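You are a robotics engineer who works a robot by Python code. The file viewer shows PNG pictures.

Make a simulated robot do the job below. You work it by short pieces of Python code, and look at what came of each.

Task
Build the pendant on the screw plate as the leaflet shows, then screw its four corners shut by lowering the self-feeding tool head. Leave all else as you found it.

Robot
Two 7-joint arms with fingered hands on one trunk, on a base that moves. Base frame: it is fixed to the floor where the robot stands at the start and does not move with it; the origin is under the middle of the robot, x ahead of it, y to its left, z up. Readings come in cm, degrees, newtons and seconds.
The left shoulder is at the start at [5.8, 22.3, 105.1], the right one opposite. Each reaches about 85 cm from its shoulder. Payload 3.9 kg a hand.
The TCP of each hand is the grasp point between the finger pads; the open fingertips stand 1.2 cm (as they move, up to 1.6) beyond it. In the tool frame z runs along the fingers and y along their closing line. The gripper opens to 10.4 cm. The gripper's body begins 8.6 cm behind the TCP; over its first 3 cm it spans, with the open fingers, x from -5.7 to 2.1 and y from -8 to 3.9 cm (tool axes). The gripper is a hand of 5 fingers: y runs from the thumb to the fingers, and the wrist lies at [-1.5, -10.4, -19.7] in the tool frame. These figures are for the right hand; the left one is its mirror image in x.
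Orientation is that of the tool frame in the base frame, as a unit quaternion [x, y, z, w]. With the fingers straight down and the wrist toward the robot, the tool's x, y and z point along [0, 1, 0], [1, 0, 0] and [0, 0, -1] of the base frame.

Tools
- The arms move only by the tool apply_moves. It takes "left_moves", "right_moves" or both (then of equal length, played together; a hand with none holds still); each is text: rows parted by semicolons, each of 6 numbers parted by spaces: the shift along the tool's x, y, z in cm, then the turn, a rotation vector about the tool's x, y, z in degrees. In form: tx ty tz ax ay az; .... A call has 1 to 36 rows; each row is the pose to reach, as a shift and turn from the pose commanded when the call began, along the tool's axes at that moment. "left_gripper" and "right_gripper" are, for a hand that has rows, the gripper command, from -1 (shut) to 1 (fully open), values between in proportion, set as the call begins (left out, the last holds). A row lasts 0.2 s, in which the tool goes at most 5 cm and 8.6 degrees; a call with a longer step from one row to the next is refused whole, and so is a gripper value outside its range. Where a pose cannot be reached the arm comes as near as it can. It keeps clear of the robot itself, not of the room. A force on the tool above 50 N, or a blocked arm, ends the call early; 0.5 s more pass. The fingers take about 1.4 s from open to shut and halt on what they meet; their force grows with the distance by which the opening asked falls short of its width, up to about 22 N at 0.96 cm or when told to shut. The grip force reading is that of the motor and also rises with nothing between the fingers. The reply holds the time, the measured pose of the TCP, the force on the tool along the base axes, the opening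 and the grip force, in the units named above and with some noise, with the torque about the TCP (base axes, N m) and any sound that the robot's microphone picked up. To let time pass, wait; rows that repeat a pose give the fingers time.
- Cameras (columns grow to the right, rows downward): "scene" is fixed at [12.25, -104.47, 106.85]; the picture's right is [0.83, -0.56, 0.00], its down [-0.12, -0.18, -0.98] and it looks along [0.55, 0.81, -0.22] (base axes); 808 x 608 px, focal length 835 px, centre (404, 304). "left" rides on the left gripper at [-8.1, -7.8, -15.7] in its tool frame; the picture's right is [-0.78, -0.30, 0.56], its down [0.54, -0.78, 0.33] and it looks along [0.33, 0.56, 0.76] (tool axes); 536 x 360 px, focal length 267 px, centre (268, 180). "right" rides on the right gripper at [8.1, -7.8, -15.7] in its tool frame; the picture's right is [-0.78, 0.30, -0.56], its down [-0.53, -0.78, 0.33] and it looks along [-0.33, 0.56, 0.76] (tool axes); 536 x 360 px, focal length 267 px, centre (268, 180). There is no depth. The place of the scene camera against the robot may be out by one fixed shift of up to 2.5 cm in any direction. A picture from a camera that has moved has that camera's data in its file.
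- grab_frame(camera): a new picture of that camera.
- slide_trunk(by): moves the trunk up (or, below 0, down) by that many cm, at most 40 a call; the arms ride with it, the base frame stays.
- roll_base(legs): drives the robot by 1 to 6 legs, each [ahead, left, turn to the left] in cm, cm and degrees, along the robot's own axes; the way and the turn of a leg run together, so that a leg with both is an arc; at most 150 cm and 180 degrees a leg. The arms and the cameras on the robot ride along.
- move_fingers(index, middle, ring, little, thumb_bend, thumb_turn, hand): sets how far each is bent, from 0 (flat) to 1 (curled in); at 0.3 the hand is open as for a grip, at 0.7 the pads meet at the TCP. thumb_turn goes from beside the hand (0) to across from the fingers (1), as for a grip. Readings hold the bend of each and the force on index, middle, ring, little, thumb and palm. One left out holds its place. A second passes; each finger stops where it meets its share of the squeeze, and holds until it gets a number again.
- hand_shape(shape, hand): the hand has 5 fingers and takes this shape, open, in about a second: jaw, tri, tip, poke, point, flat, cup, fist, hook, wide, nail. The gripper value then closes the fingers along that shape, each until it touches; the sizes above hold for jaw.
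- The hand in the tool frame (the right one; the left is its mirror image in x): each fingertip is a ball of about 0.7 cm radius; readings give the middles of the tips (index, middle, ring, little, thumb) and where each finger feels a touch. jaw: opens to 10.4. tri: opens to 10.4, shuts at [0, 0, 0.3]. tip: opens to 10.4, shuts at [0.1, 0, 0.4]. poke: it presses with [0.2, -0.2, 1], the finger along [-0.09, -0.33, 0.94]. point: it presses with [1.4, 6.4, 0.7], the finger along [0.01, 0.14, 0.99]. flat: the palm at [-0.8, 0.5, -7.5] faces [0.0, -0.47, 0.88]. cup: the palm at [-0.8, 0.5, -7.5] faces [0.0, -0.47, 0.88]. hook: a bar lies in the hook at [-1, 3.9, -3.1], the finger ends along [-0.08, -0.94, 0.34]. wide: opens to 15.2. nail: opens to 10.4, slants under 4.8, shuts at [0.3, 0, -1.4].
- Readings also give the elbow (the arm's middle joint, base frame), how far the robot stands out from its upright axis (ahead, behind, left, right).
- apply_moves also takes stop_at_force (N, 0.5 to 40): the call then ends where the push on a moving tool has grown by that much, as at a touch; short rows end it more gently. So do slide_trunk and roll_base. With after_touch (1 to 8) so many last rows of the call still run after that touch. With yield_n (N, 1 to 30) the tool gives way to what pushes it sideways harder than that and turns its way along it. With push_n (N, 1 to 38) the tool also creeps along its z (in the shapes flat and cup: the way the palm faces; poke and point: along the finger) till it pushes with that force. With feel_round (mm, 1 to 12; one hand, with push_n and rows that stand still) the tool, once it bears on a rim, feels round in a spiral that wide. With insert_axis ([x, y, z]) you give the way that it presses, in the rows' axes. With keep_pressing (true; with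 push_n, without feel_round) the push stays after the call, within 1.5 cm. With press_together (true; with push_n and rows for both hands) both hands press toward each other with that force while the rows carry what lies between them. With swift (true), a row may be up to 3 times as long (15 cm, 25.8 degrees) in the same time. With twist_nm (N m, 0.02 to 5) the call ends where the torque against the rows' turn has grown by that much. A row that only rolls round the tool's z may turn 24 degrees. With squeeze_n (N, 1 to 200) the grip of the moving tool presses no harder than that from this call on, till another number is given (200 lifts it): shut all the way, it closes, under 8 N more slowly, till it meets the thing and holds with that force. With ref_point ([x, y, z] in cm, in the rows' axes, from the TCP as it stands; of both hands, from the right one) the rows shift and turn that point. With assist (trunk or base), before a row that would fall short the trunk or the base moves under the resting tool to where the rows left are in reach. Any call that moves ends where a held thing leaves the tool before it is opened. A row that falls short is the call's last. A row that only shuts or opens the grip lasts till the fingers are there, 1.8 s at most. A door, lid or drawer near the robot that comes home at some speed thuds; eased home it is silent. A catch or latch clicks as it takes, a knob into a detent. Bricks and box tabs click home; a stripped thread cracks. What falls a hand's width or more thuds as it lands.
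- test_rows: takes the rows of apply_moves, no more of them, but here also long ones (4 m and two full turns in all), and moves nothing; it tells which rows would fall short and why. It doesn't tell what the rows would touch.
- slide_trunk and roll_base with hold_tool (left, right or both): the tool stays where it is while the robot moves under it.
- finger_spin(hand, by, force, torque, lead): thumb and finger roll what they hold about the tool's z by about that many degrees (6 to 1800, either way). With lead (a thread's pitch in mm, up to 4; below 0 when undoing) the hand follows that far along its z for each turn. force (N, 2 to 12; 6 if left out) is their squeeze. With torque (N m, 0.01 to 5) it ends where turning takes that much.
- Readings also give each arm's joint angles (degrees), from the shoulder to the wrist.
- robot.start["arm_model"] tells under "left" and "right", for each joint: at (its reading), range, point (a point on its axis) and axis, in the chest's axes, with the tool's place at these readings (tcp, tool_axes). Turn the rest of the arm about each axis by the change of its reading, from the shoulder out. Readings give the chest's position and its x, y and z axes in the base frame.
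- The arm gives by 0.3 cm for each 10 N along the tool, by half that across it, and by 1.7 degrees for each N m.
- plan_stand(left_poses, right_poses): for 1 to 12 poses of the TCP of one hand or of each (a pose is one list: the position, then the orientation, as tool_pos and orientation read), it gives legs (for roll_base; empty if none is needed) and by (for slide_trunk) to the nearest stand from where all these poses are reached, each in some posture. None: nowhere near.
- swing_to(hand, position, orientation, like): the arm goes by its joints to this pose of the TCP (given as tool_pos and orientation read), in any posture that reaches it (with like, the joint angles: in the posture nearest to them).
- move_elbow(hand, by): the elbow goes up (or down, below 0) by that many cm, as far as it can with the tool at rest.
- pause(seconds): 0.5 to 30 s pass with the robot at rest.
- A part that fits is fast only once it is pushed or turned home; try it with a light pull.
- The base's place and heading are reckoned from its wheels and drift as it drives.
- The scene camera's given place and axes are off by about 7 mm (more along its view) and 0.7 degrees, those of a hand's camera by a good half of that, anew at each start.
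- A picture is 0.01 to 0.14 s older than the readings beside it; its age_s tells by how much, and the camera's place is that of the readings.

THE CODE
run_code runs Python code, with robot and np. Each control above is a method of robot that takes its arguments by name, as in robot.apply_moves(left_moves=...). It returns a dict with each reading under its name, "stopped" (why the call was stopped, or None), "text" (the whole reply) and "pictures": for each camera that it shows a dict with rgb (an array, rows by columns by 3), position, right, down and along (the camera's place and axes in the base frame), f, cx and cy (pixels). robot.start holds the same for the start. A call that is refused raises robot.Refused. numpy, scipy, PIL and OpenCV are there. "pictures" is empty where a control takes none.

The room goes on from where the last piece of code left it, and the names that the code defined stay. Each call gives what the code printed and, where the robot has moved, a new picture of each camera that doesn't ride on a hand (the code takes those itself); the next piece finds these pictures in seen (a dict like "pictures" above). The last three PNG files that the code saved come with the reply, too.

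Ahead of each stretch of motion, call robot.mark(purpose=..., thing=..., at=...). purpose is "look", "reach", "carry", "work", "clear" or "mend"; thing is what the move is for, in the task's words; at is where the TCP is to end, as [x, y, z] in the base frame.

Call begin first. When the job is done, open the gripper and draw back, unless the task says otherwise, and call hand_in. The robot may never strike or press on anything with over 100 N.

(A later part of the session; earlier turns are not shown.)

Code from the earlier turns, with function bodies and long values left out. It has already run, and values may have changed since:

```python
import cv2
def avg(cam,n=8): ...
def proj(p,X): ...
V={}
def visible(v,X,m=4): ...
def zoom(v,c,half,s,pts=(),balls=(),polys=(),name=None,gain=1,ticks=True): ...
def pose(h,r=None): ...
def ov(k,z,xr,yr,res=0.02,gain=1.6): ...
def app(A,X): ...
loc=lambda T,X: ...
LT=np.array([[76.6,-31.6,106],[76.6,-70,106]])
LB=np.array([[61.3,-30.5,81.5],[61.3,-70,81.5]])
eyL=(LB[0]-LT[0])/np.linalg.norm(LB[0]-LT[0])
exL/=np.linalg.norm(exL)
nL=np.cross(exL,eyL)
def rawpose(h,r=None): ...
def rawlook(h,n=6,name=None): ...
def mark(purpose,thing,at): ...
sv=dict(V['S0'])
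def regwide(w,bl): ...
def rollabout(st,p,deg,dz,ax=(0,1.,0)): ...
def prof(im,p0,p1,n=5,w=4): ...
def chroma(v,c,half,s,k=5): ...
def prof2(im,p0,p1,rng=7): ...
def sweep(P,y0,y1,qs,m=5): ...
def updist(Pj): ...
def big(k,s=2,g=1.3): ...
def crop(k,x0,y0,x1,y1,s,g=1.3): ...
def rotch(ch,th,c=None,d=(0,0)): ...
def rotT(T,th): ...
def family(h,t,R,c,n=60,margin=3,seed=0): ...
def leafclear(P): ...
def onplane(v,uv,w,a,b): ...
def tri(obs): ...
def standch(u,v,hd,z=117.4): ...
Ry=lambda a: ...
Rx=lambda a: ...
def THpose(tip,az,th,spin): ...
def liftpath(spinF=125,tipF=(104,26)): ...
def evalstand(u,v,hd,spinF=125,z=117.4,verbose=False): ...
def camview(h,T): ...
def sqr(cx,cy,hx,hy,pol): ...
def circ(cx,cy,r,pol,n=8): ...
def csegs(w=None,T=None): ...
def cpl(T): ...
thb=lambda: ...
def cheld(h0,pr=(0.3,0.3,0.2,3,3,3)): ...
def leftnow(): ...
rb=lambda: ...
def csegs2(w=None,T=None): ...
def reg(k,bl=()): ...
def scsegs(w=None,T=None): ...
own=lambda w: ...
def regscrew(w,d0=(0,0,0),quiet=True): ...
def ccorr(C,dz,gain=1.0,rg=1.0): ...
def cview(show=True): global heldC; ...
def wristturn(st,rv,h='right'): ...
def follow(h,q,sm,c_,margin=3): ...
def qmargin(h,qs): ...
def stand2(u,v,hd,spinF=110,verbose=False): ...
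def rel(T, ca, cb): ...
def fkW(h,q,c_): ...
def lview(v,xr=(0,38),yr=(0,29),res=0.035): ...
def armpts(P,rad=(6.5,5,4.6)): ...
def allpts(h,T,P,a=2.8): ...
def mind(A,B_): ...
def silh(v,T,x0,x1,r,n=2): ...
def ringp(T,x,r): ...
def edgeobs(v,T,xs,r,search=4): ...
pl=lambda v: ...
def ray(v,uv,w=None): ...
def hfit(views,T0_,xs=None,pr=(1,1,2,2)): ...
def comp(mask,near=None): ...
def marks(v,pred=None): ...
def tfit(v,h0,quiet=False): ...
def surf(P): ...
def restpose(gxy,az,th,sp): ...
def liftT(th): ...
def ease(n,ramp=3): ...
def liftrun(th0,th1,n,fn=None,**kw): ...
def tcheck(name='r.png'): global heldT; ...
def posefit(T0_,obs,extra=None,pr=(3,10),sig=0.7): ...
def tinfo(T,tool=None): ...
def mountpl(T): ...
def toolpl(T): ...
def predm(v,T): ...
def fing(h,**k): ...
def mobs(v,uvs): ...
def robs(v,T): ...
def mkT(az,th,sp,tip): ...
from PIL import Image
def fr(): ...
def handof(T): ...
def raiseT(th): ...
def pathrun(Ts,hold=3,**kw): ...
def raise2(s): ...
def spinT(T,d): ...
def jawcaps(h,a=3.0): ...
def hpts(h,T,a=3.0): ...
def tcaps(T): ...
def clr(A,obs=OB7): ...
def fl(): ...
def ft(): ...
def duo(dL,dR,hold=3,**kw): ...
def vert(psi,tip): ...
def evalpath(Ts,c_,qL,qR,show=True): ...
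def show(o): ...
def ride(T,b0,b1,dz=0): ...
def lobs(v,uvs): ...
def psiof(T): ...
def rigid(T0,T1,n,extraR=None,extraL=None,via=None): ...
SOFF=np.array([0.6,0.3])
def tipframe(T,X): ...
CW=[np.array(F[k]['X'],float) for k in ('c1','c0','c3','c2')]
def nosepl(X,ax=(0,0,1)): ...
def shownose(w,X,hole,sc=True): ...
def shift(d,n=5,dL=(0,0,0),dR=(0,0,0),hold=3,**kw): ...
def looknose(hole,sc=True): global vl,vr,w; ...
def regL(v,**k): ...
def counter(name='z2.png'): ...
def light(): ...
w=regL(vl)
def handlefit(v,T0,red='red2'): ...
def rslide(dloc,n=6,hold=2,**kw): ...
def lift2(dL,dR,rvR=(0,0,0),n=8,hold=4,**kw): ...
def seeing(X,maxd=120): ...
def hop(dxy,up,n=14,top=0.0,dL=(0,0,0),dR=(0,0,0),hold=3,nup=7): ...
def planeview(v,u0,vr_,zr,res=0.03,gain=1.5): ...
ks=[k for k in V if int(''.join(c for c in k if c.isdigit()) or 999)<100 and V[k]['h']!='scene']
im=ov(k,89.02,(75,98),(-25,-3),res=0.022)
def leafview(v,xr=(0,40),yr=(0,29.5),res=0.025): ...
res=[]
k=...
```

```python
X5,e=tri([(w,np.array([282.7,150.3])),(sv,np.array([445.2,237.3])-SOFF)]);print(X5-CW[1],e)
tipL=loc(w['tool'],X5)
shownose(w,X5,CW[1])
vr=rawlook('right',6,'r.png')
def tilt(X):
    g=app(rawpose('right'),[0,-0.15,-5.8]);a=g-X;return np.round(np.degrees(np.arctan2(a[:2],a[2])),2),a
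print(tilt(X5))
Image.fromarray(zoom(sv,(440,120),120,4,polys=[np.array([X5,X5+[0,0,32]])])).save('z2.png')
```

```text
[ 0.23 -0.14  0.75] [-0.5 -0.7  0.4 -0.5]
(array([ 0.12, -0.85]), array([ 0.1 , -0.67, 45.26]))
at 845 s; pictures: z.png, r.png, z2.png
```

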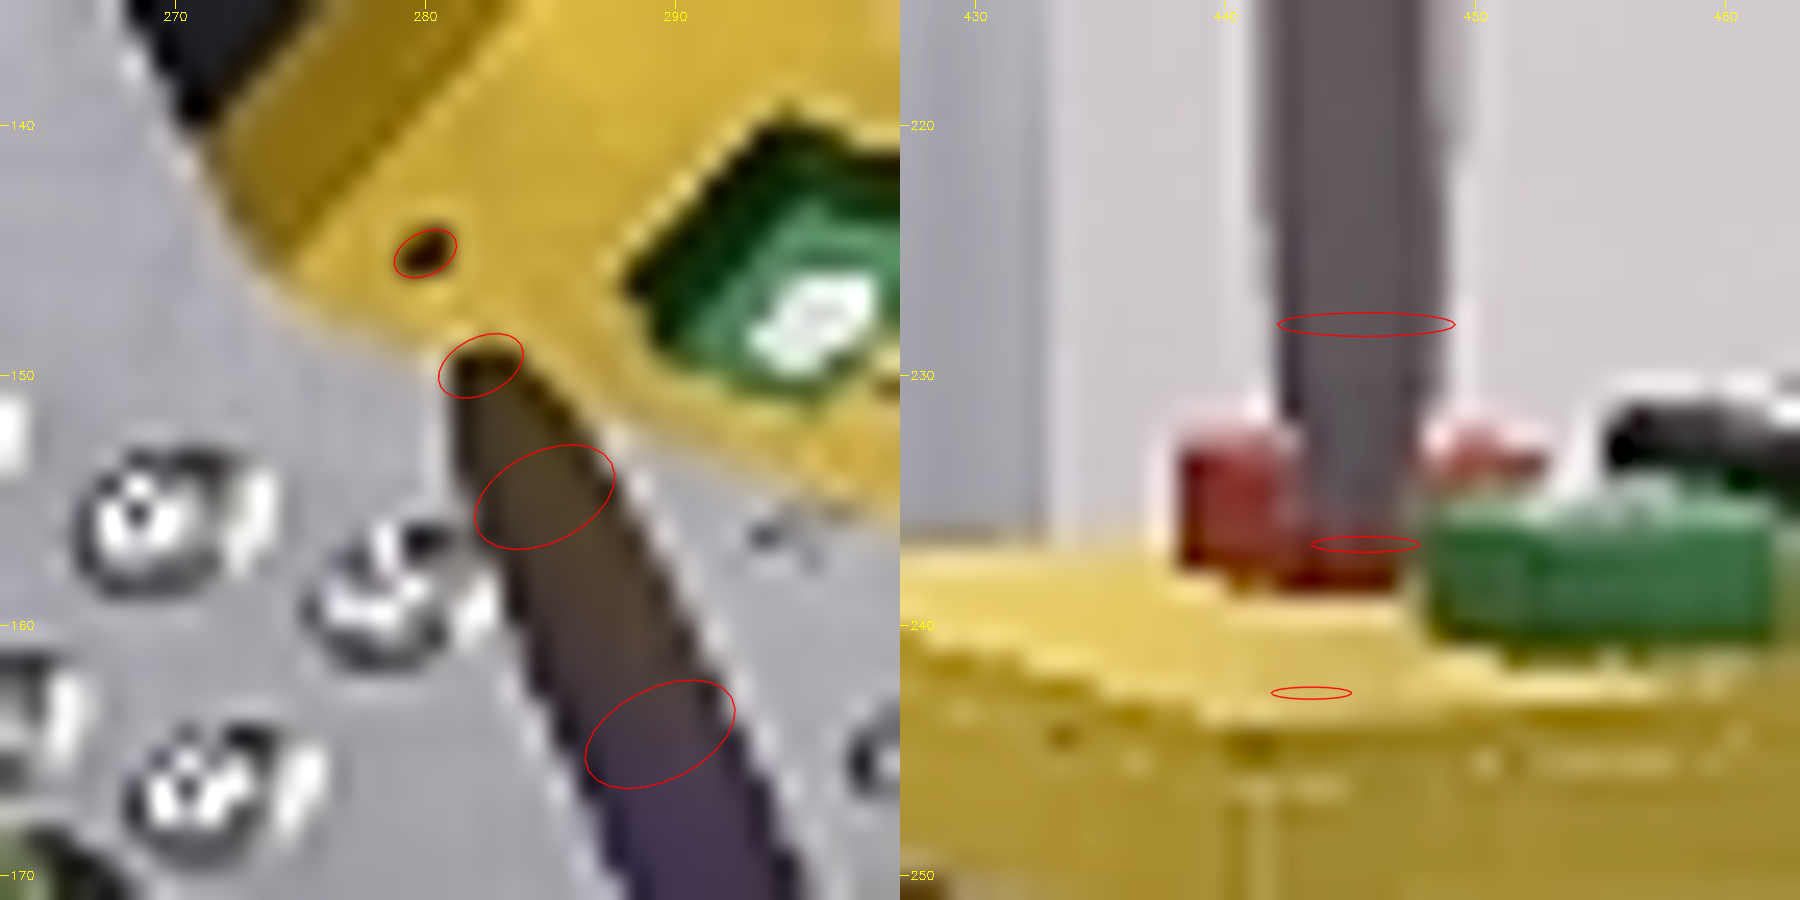

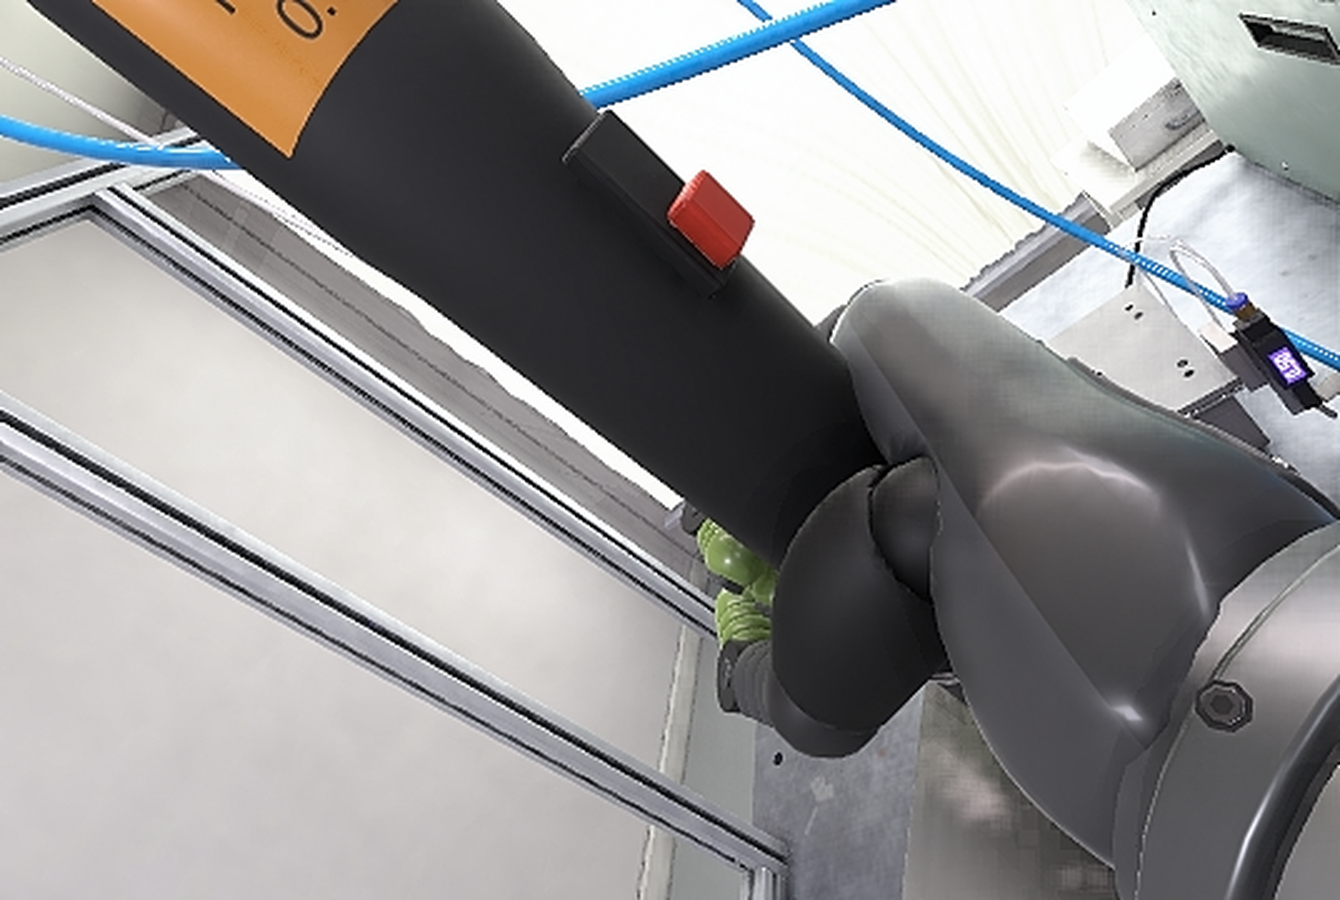

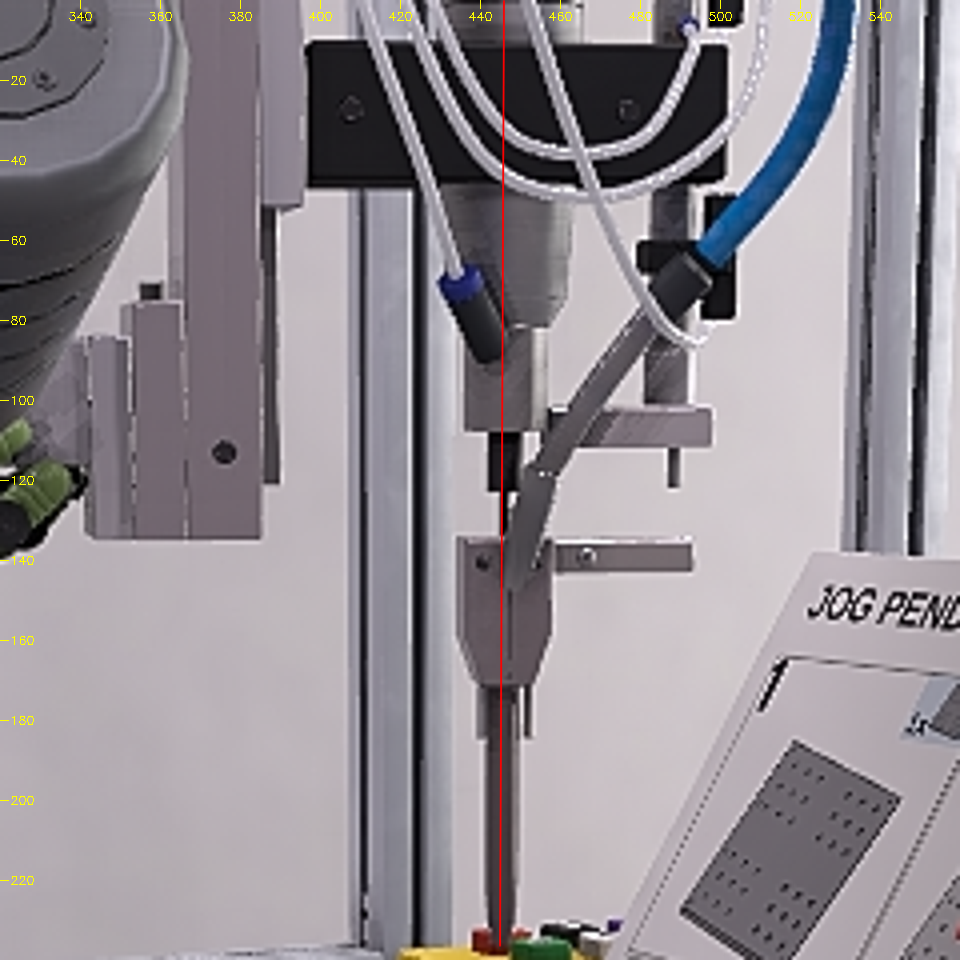

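```python
X5,e=tri([(w,np.array([282.6,150.2])),(sv,np.array([445.2,236.3])-SOFF)]);print(X5-CW[1],e)
tipL=loc(w['tool'],X5)
d=CW[1]+[-0.03,0.03,0.25]-X5
mark('work','corner screws',pose('right')[0]+d)
r=shift(d,4);o=ft()
X6=looknose(CW[1])
```

```text
[ 0.2  -0.12  0.84] [-0.2 -0.3  0.2 -0.2]
L [ 65.27  -7.24 109.52] F [ -6.1   2.6 -21.2] T [0.35 0.25 0.  ] ff [18.0, 19.0, 3.7, 0.0, 14.3, 0.0] q [  60   18  -77  123   15  -91 -112] elb [ 44.  26. 112.]
R [ 80.18  -7.27 137.53] F [  6.1  -1.5 -12.5] T [ 0.67 -0.76  0.39] ff [3.7, 6.5, 6.3, 14.6, 3.4, 8.2] q [ 60  21 -27 101  33 -52 103] elb [ 50. -38. 113.]
  sum F [  0.    1.1 -33.7] t 846.7 L tips y [3.01, 3.05, 3.11, 1.82, -1.51] L touch [[-0.53, 2.59, 0.54], [1.25, 2.64, 0.71], [2.79, 2.67, -0.02], None, [0.04, -0.99, 0.02]]
pre (4, (0, 0)) reg [ 0.03  0.07  0.07 -0.03 -0.01 -0.24] [('pa', 0.0), ('pe', 0.0), ('pf', 0.2), ('pc', 0.2), ('w1', 0.2), ('w2', 0.1), ('c1', 0.0), ('c2', 0.0), ('c3', 0.0)]
pred tip - hole [-0.02  0.11  0.33] px [282.4 149.9] hole px [281.3 148.9]
at 847 s; pictures: scene, z.png
```

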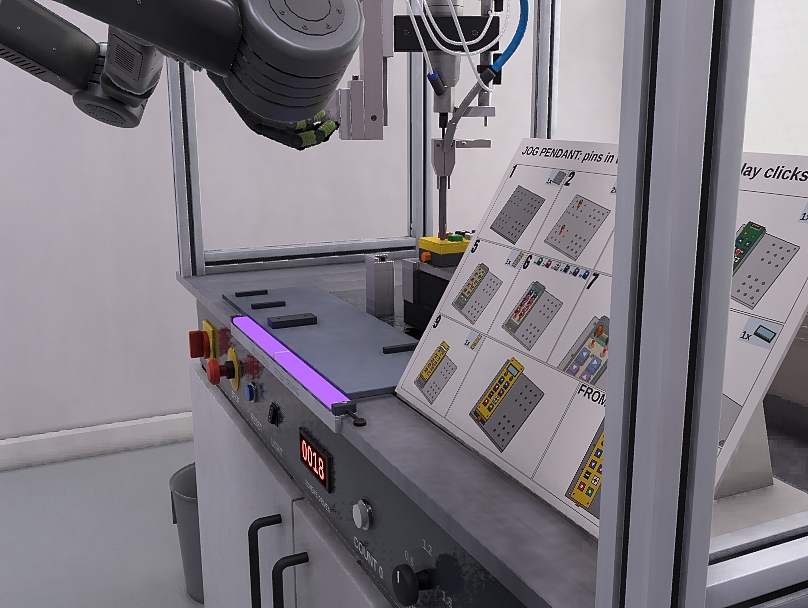

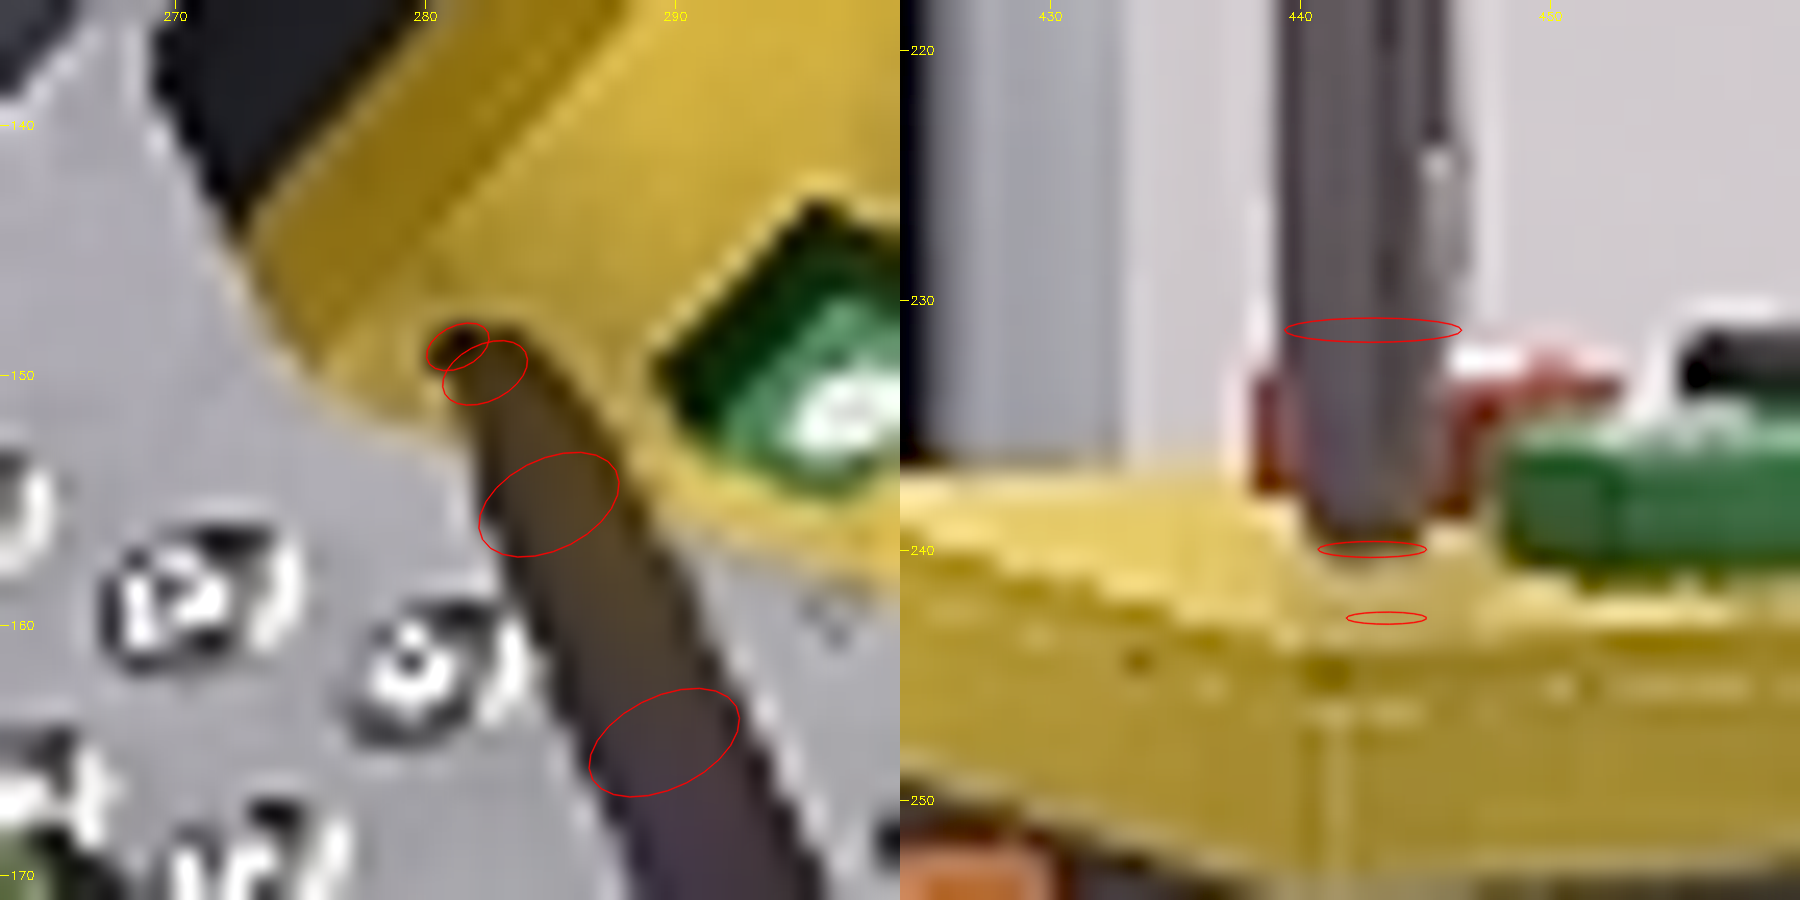

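```python
X6,e=tri([(w,np.array([283.1,149.8])),(sv,np.array([442.5,240.2])-SOFF)]);print(X6-CW[1],e)
tipL=loc(w['tool'],X6)
d=CW[1]-X6;d[:2]*=0.9
a0,b0=pose('left'),pose('right')
D=[np.r_[d[:2]*s,0] for s in (0.5,1,1)]+[np.r_[d[:2],(d[2]-0.2)*s] for s in (0.35,0.7,1)]
r=duo([(a0[0]+x,a0[1]) for x in D],[(b0[0]+x,b0[1]) for x in D],hold=3);o=ft();print(light())
X7=looknose(CW[1])
```

```text
[-0.    0.2   0.32] [-0.2 -0.3  0.2 -0.3]
L [ 65.14  -7.57 109.05] F [ -5.4   2.3 -20.2] T [ 0.34  0.22 -0.04] ff [17.8, 18.3, 3.6, 0.0, 15.2, 0.0] q [  60   18  -78  123   14  -90 -111] elb [ 44.  26. 111.]
R [ 80.19  -7.49 137.25] F [ 5.9 -1.2 -8.9] T [ 0.52 -0.72  0.4 ] ff [3.6, 6.5, 6.6, 15.0, 4.0, 8.6] q [ 60  21 -27 102  34 -52 103] elb [ 50. -38. 113.]
  sum F [  0.5   1.1 -29.1] t 848.9 L tips y [3.01, 2.92, 3.11, 1.82, -1.53] L touch [[-0.59, 2.6, 0.45], [1.24, 2.71, 0.71], [2.76, 2.67, 0.01], None, [0.12, -1.01, 0.09]]
[186. 112. 249.]
pre (4, (0.3, 0)) reg [-0.2  -0.04  0.07 -0.06 -0.05 -0.18] [('pa', 0.1), ('pe', 0.2), ('pf', 0.2), ('pc', 0.1), ('w1', 0.2), ('w2', 0.3), ('c1', 0.2), ('c2', 0.0), ('c3', 0.0)]
pred tip - hole [ 0.13 -0.03 -0.11] px [282.9 149.5] hole px [282.6 149.7]
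at 849 s; pictures: scene, z.png
```

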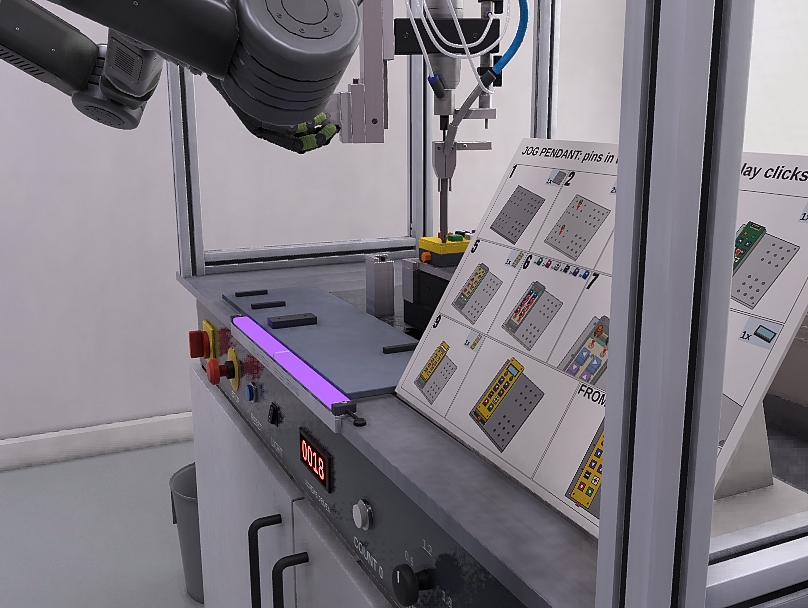

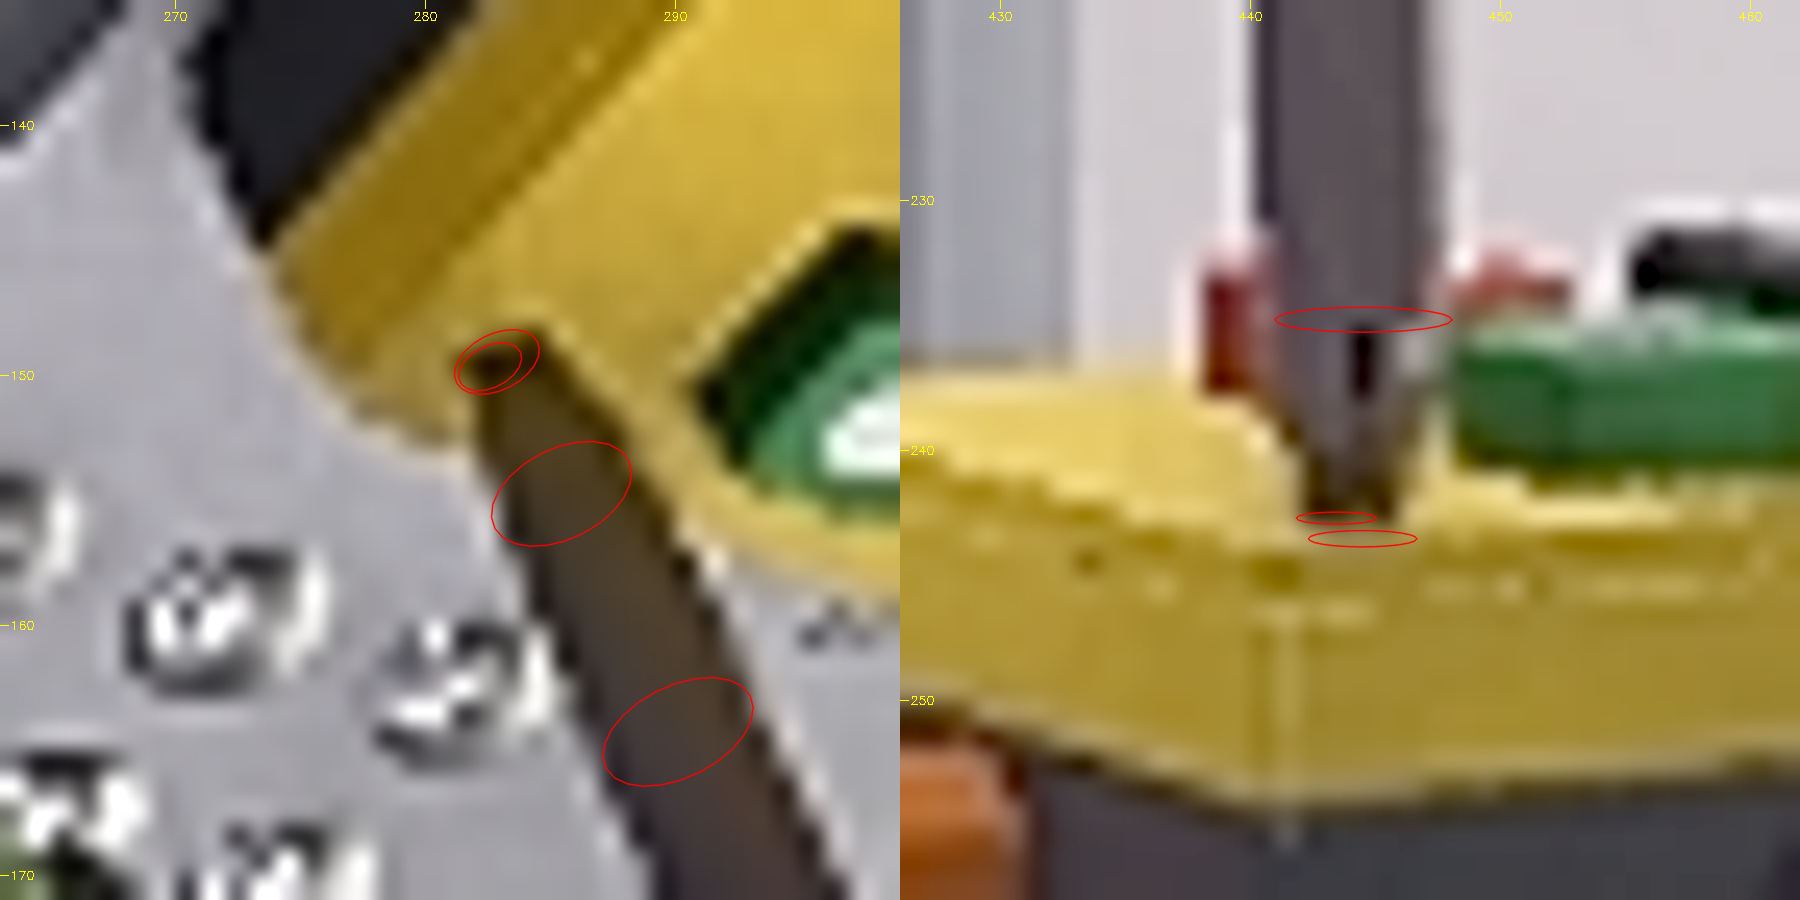

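```python
r=shift([0,0,-2.35],10,dL=[-0.33,0.1,0],hold=20);o=ft();print(light())
X7=looknose(CW[1])
Image.fromarray(np.hstack([crop(sv,420,90,500,180,8),crop(sv,290,410,345,500,8,g=1)])).save('z2.png')
```

```text
L [ 65.21  -7.45 107.12] F [-1.5 -0.8 -5.4] T [ 0.13 -0.02  0.  ] ff [13.0, 9.3, 1.8, 0.0, 18.2, 0.0] q [  58   19  -80  121   10  -87 -110] elb [ 43.  26. 111.]
R [ 79.69  -7.35 135.74] F [-1.4  1.5  4.9] T [-0.01 -0.39  0.01] ff [3.4, 6.7, 10.1, 14.1, 7.4, 7.9] q [ 57  21 -27 103  32 -51 103] elb [ 49. -38. 112.]
  sum F [-2.9  0.7 -0.5] t 855.0 L tips y [2.74, 2.8, 2.92, 1.82, -1.81] L touch [[-0.56, 2.29, 0.52], [1.11, 2.3, 0.48], [2.82, 2.38, 0.16], None, [-0.04, -1.23, -0.02]]
[162. 240. 231.]
pre (4, (0, 0)) reg [ 0.1   0.07 -0.04 -0.08 -0.01 -0.11] [('pa', 0.1), ('pe', 0.1), ('pf', 0.1), ('pc', 0.1), ('w2', 0.4), ('c1', 0.1), ('c2', 0.0), ('c3', 0.1)]
pred tip - hole [ 0.15 -0.17 -1.76] px [282.9 149.5] hole px [287.1 157.1]
at 855 s; pictures: scene, z.png, z2.png
```

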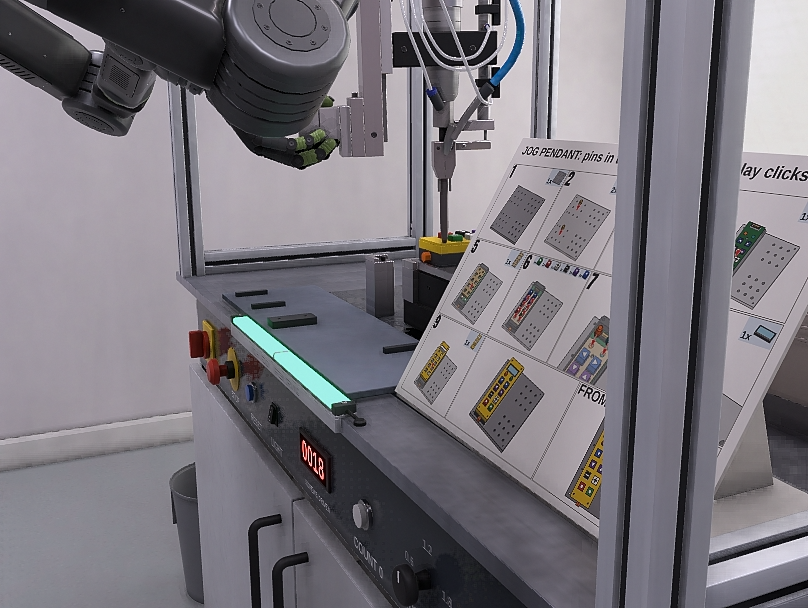

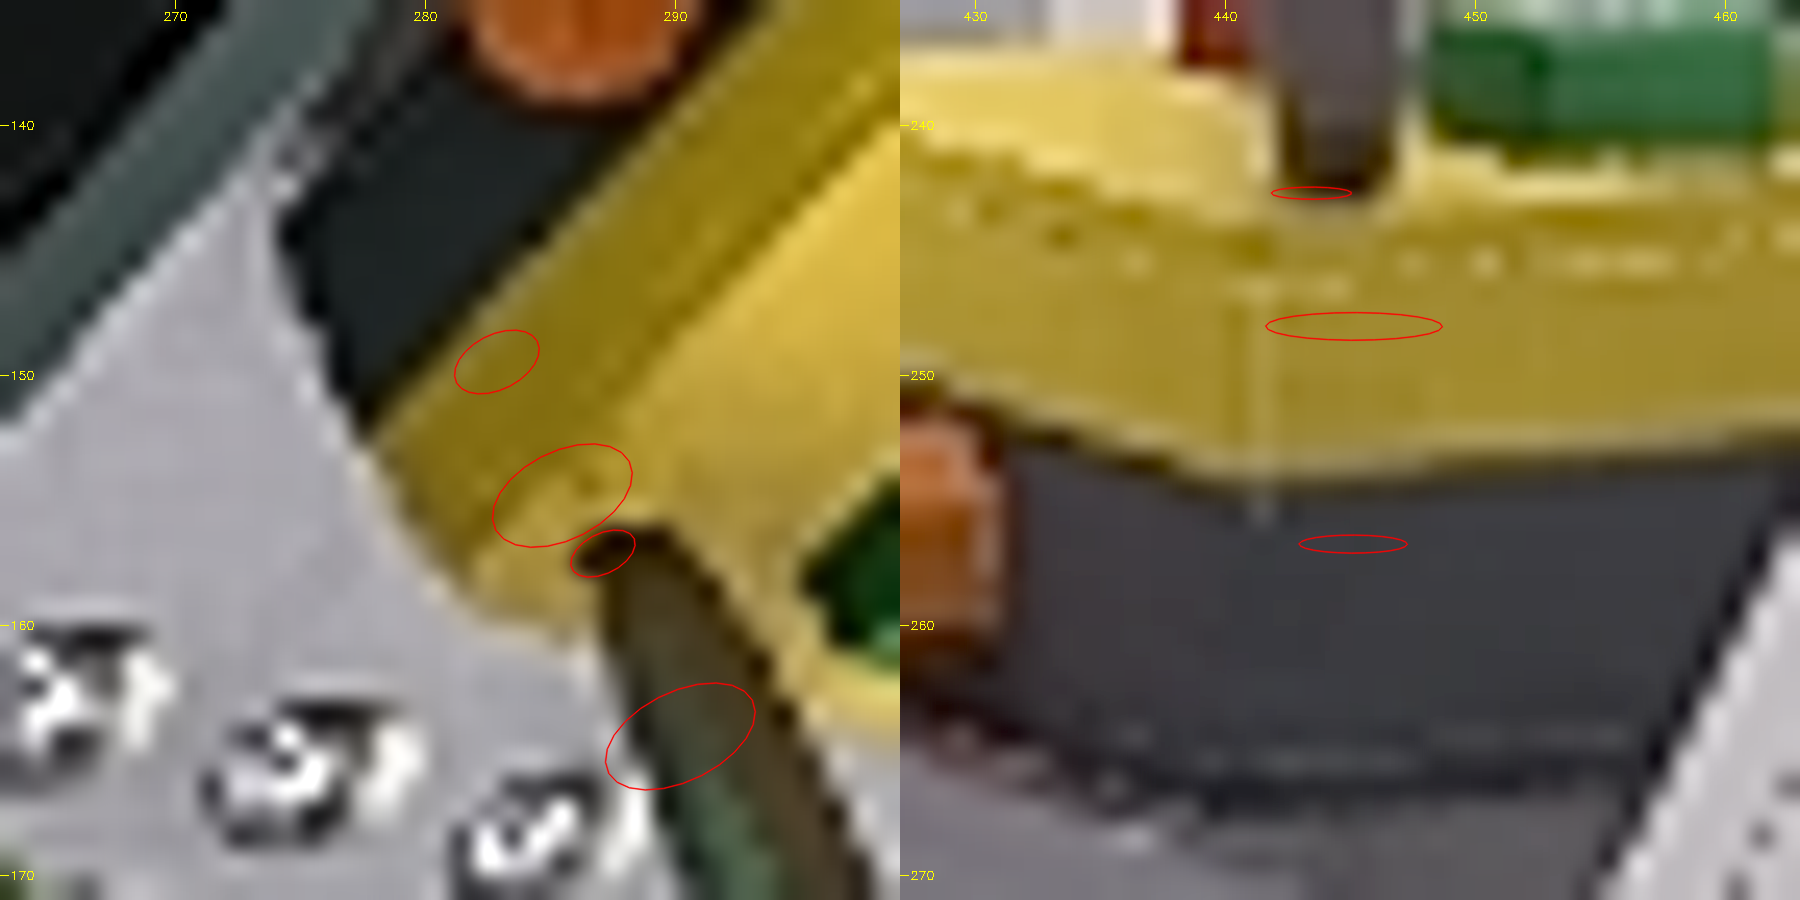

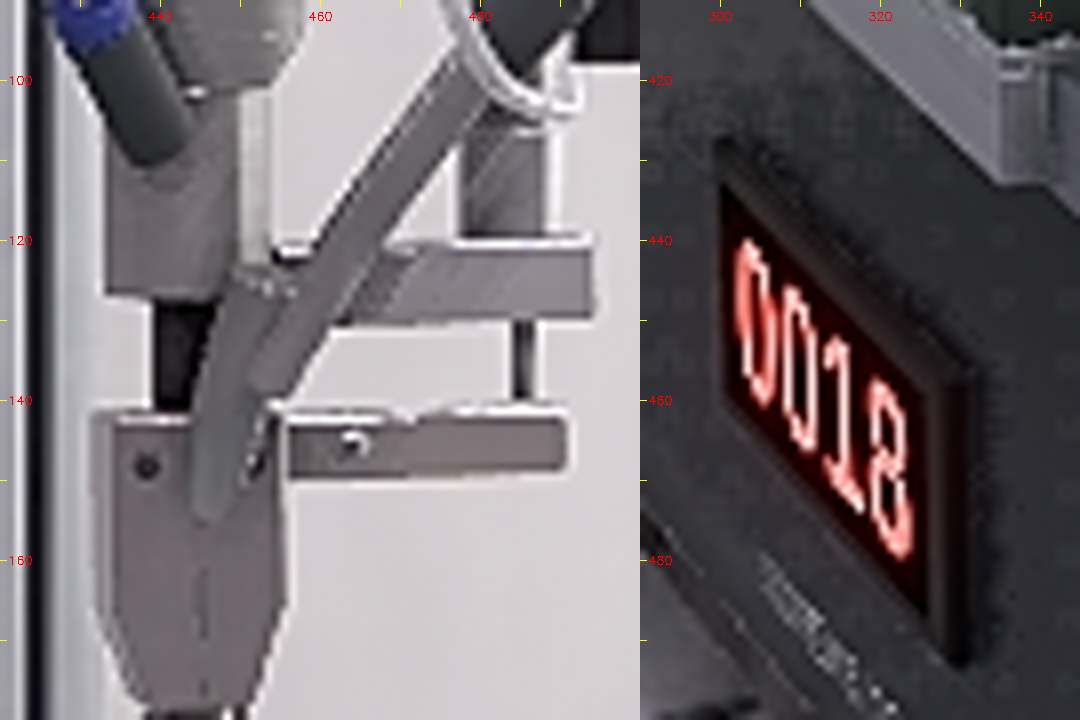

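```python
mark('mend','corner screws',pose('right')[0]+[0,0,2.8])
r=shift([-0.1,-0.03,2.85],9,dL=[0.33,-0.1,0],hold=3);o=ft();print(light())
X6=looknose(CW[1])
```

```text
L [ 65.2   -7.7  109.31] F [ -6.1   2.3 -21.1] T [ 0.26  0.27 -0.07] ff [18.1, 20.1, 3.0, 0.0, 14.4, 0.0] q [  60   18  -78  123   15  -91 -111] elb [ 44.  26. 112.]
R [ 80.38  -7.43 137.34] F [  6.6  -1.7 -12.7] T [ 0.67 -0.75  0.44] ff [3.5, 6.3, 8.1, 14.6, 4.2, 9.2] q [ 60  21 -27 102  34 -52 104] elb [ 50. -38. 113.]
  sum F [  0.5   0.6 -33.8] t 857.5 L tips y [2.96, 3.14, 3.17, 1.82, -1.44] L touch [[-0.57, 2.74, 0.48], [1.18, 2.81, 0.8], [2.69, 2.68, -0.03], None, [-0.02, -0.88, 0.13]]
[186. 112. 249.]
pre (4, (0, 0)) reg [-0.06 -0.01  0.01  0.06 -0.03 -0.11] [('pa', 0.1), ('pe', 0.2), ('pf', 0.0), ('pc', 0.2), ('w1', 0.1), ('w2', 0.1), ('c1', 0.0), ('c2', 0.1), ('c3', 0.1)]
pred tip - hole [-0.05 -0.15  0.15] px [282.9 149.5] hole px [283.4 148.2]
at 858 s; pictures: scene, z.png
```

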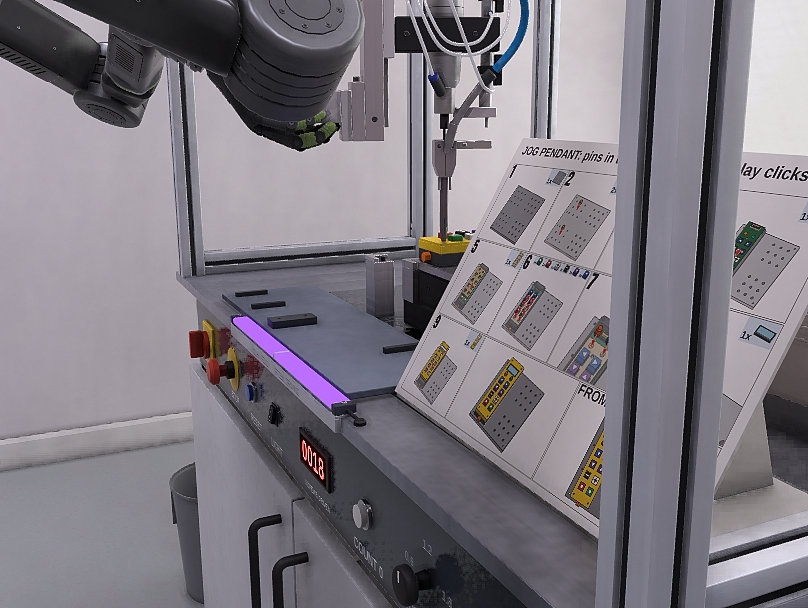

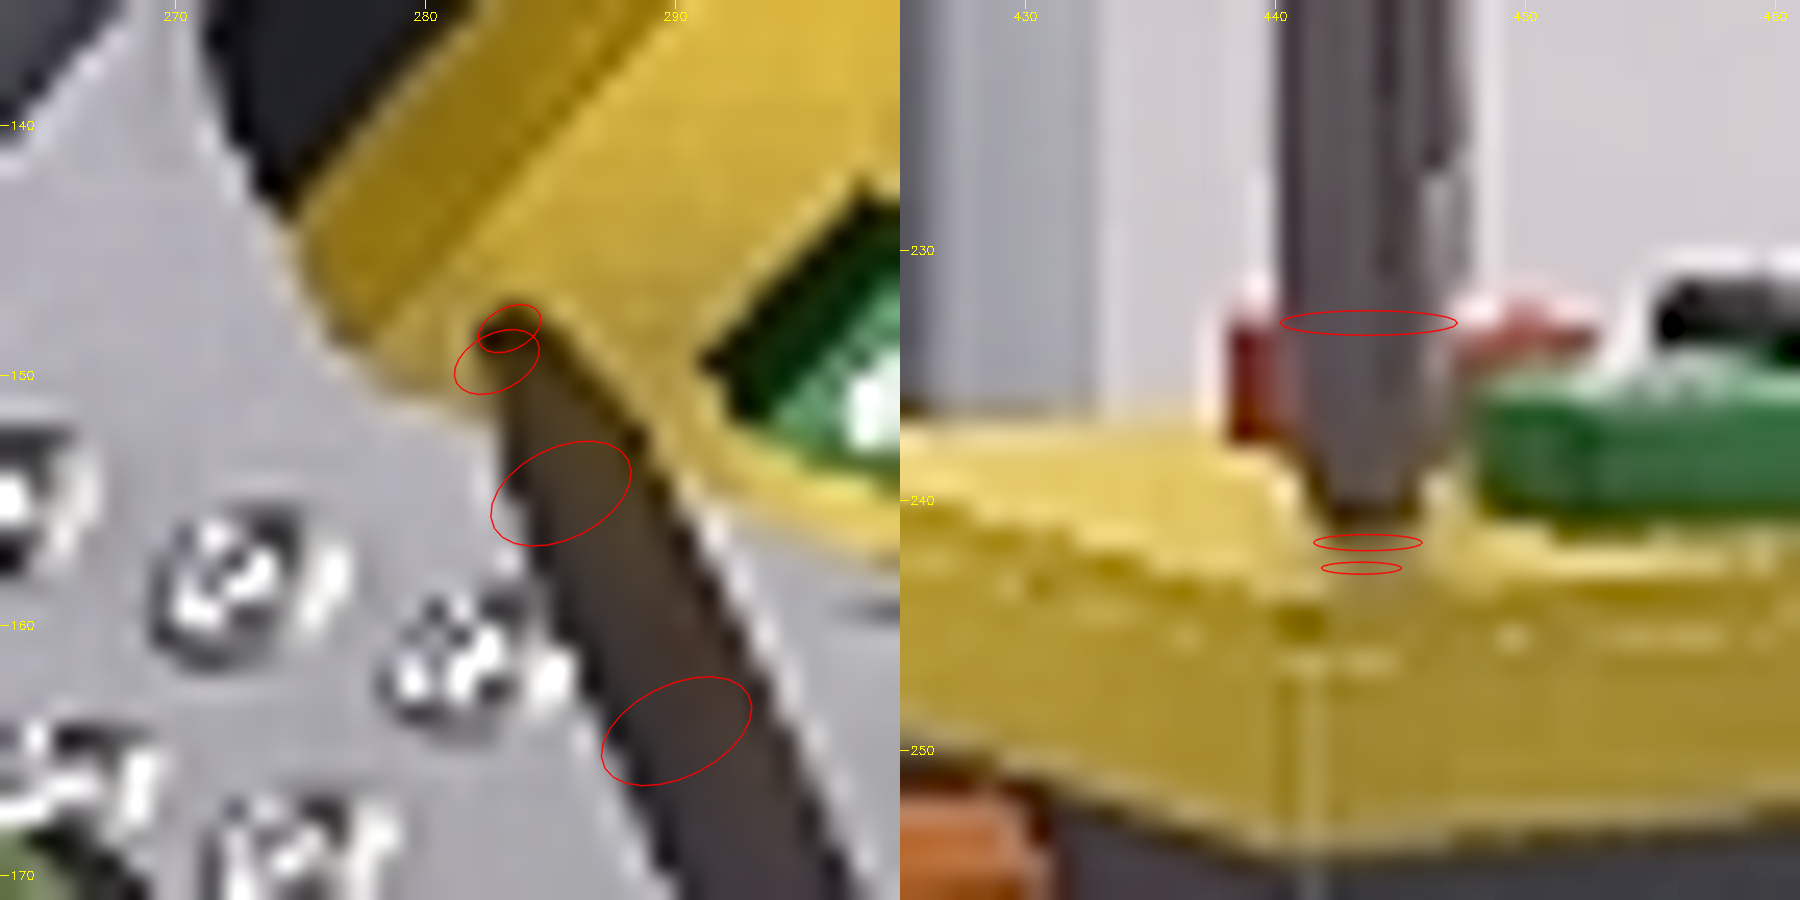

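```python
X6,e=tri([(w,np.array([284.2,149.3])),(sv,np.array([443.7,241.3])-SOFF)]);print(X6-CW[1],e)
tipL=loc(w['tool'],X6)
def stroke(h,corr=(0,0),depth=2.2,n=12,hold=18,dL=(-0.3,0.08),dR=(0.1,0)):
    a0,b0=pose('left'),pose('right');A_=[];B_=[]
    for s in ease(n):
        z=(h+depth)*s;c=np.r_[np.array(corr)*min(1,z/max(h,0.15)),-z];k=np.clip((z-h)/depth,0,1)
        A_.append((a0[0]+c+np.r_[dL,0]*k,a0[1]));B_.append((b0[0]+c+np.r_[dR,0]*k,b0[1]))
    return duo(A_,B_,hold=hold)
mark('work','corner screws',pose('right')[0]+[0,0,-2.4])
r=stroke(0.2,corr=(-0.1,0.0));o=ft();print(light())
X7=looknose(CW[1])
Image.fromarray(np.hstack([crop(sv,420,90,500,180,8),crop(sv,290,410,345,500,8,g=1)])).save('z2.png')
```

```text
[0.05 0.   0.19] [-0.1 -0.2  0.1 -0.1]
L [ 64.95  -7.56 107.48] F [ -1.1  -0.1 -10.7] T [0.18 0.08 0.04] ff [15.5, 11.7, 1.8, 0.0, 17.6, 0.1] q [  58   19  -80  122   11  -88 -110] elb [ 44.  26. 111.]
R [ 79.83  -7.64 135.61] F [1.2 1.3 2.4] T [ 0.12 -0.42  0.2 ] ff [3.1, 6.9, 10.1, 14.1, 6.9, 9.7] q [ 58  22 -27 103  32 -51 103] elb [ 49. -38. 112.]
  sum F [ 0.1  1.2 -8.3] t 863.6 L tips y [2.92, 2.97, 3.13, 1.82, -1.49] L touch [[-0.6, 2.46, 0.53], [1.26, 2.62, 0.64], [2.76, 2.57, 0.0], None, [0.11, -1.09, 0.15]]
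[162. 240. 231.]
pre (4, (0, 0)) reg [ 0.01  0.08  0.09  0.03 -0.09 -0.19] [('pa', 0.1), ('pe', 0.0), ('pf', 0.0), ('pc', 0.3), ('w1', 0.2), ('w2', 0.2), ('c1', 0.1), ('c2', 0.1), ('c3', 0.2)]
pred tip - hole [ 0.03 -0.02 -1.41] px [284.1 149.1] hole px [287.4 155.8]
at 864 s; pictures: scene, z.png, z2.png
```

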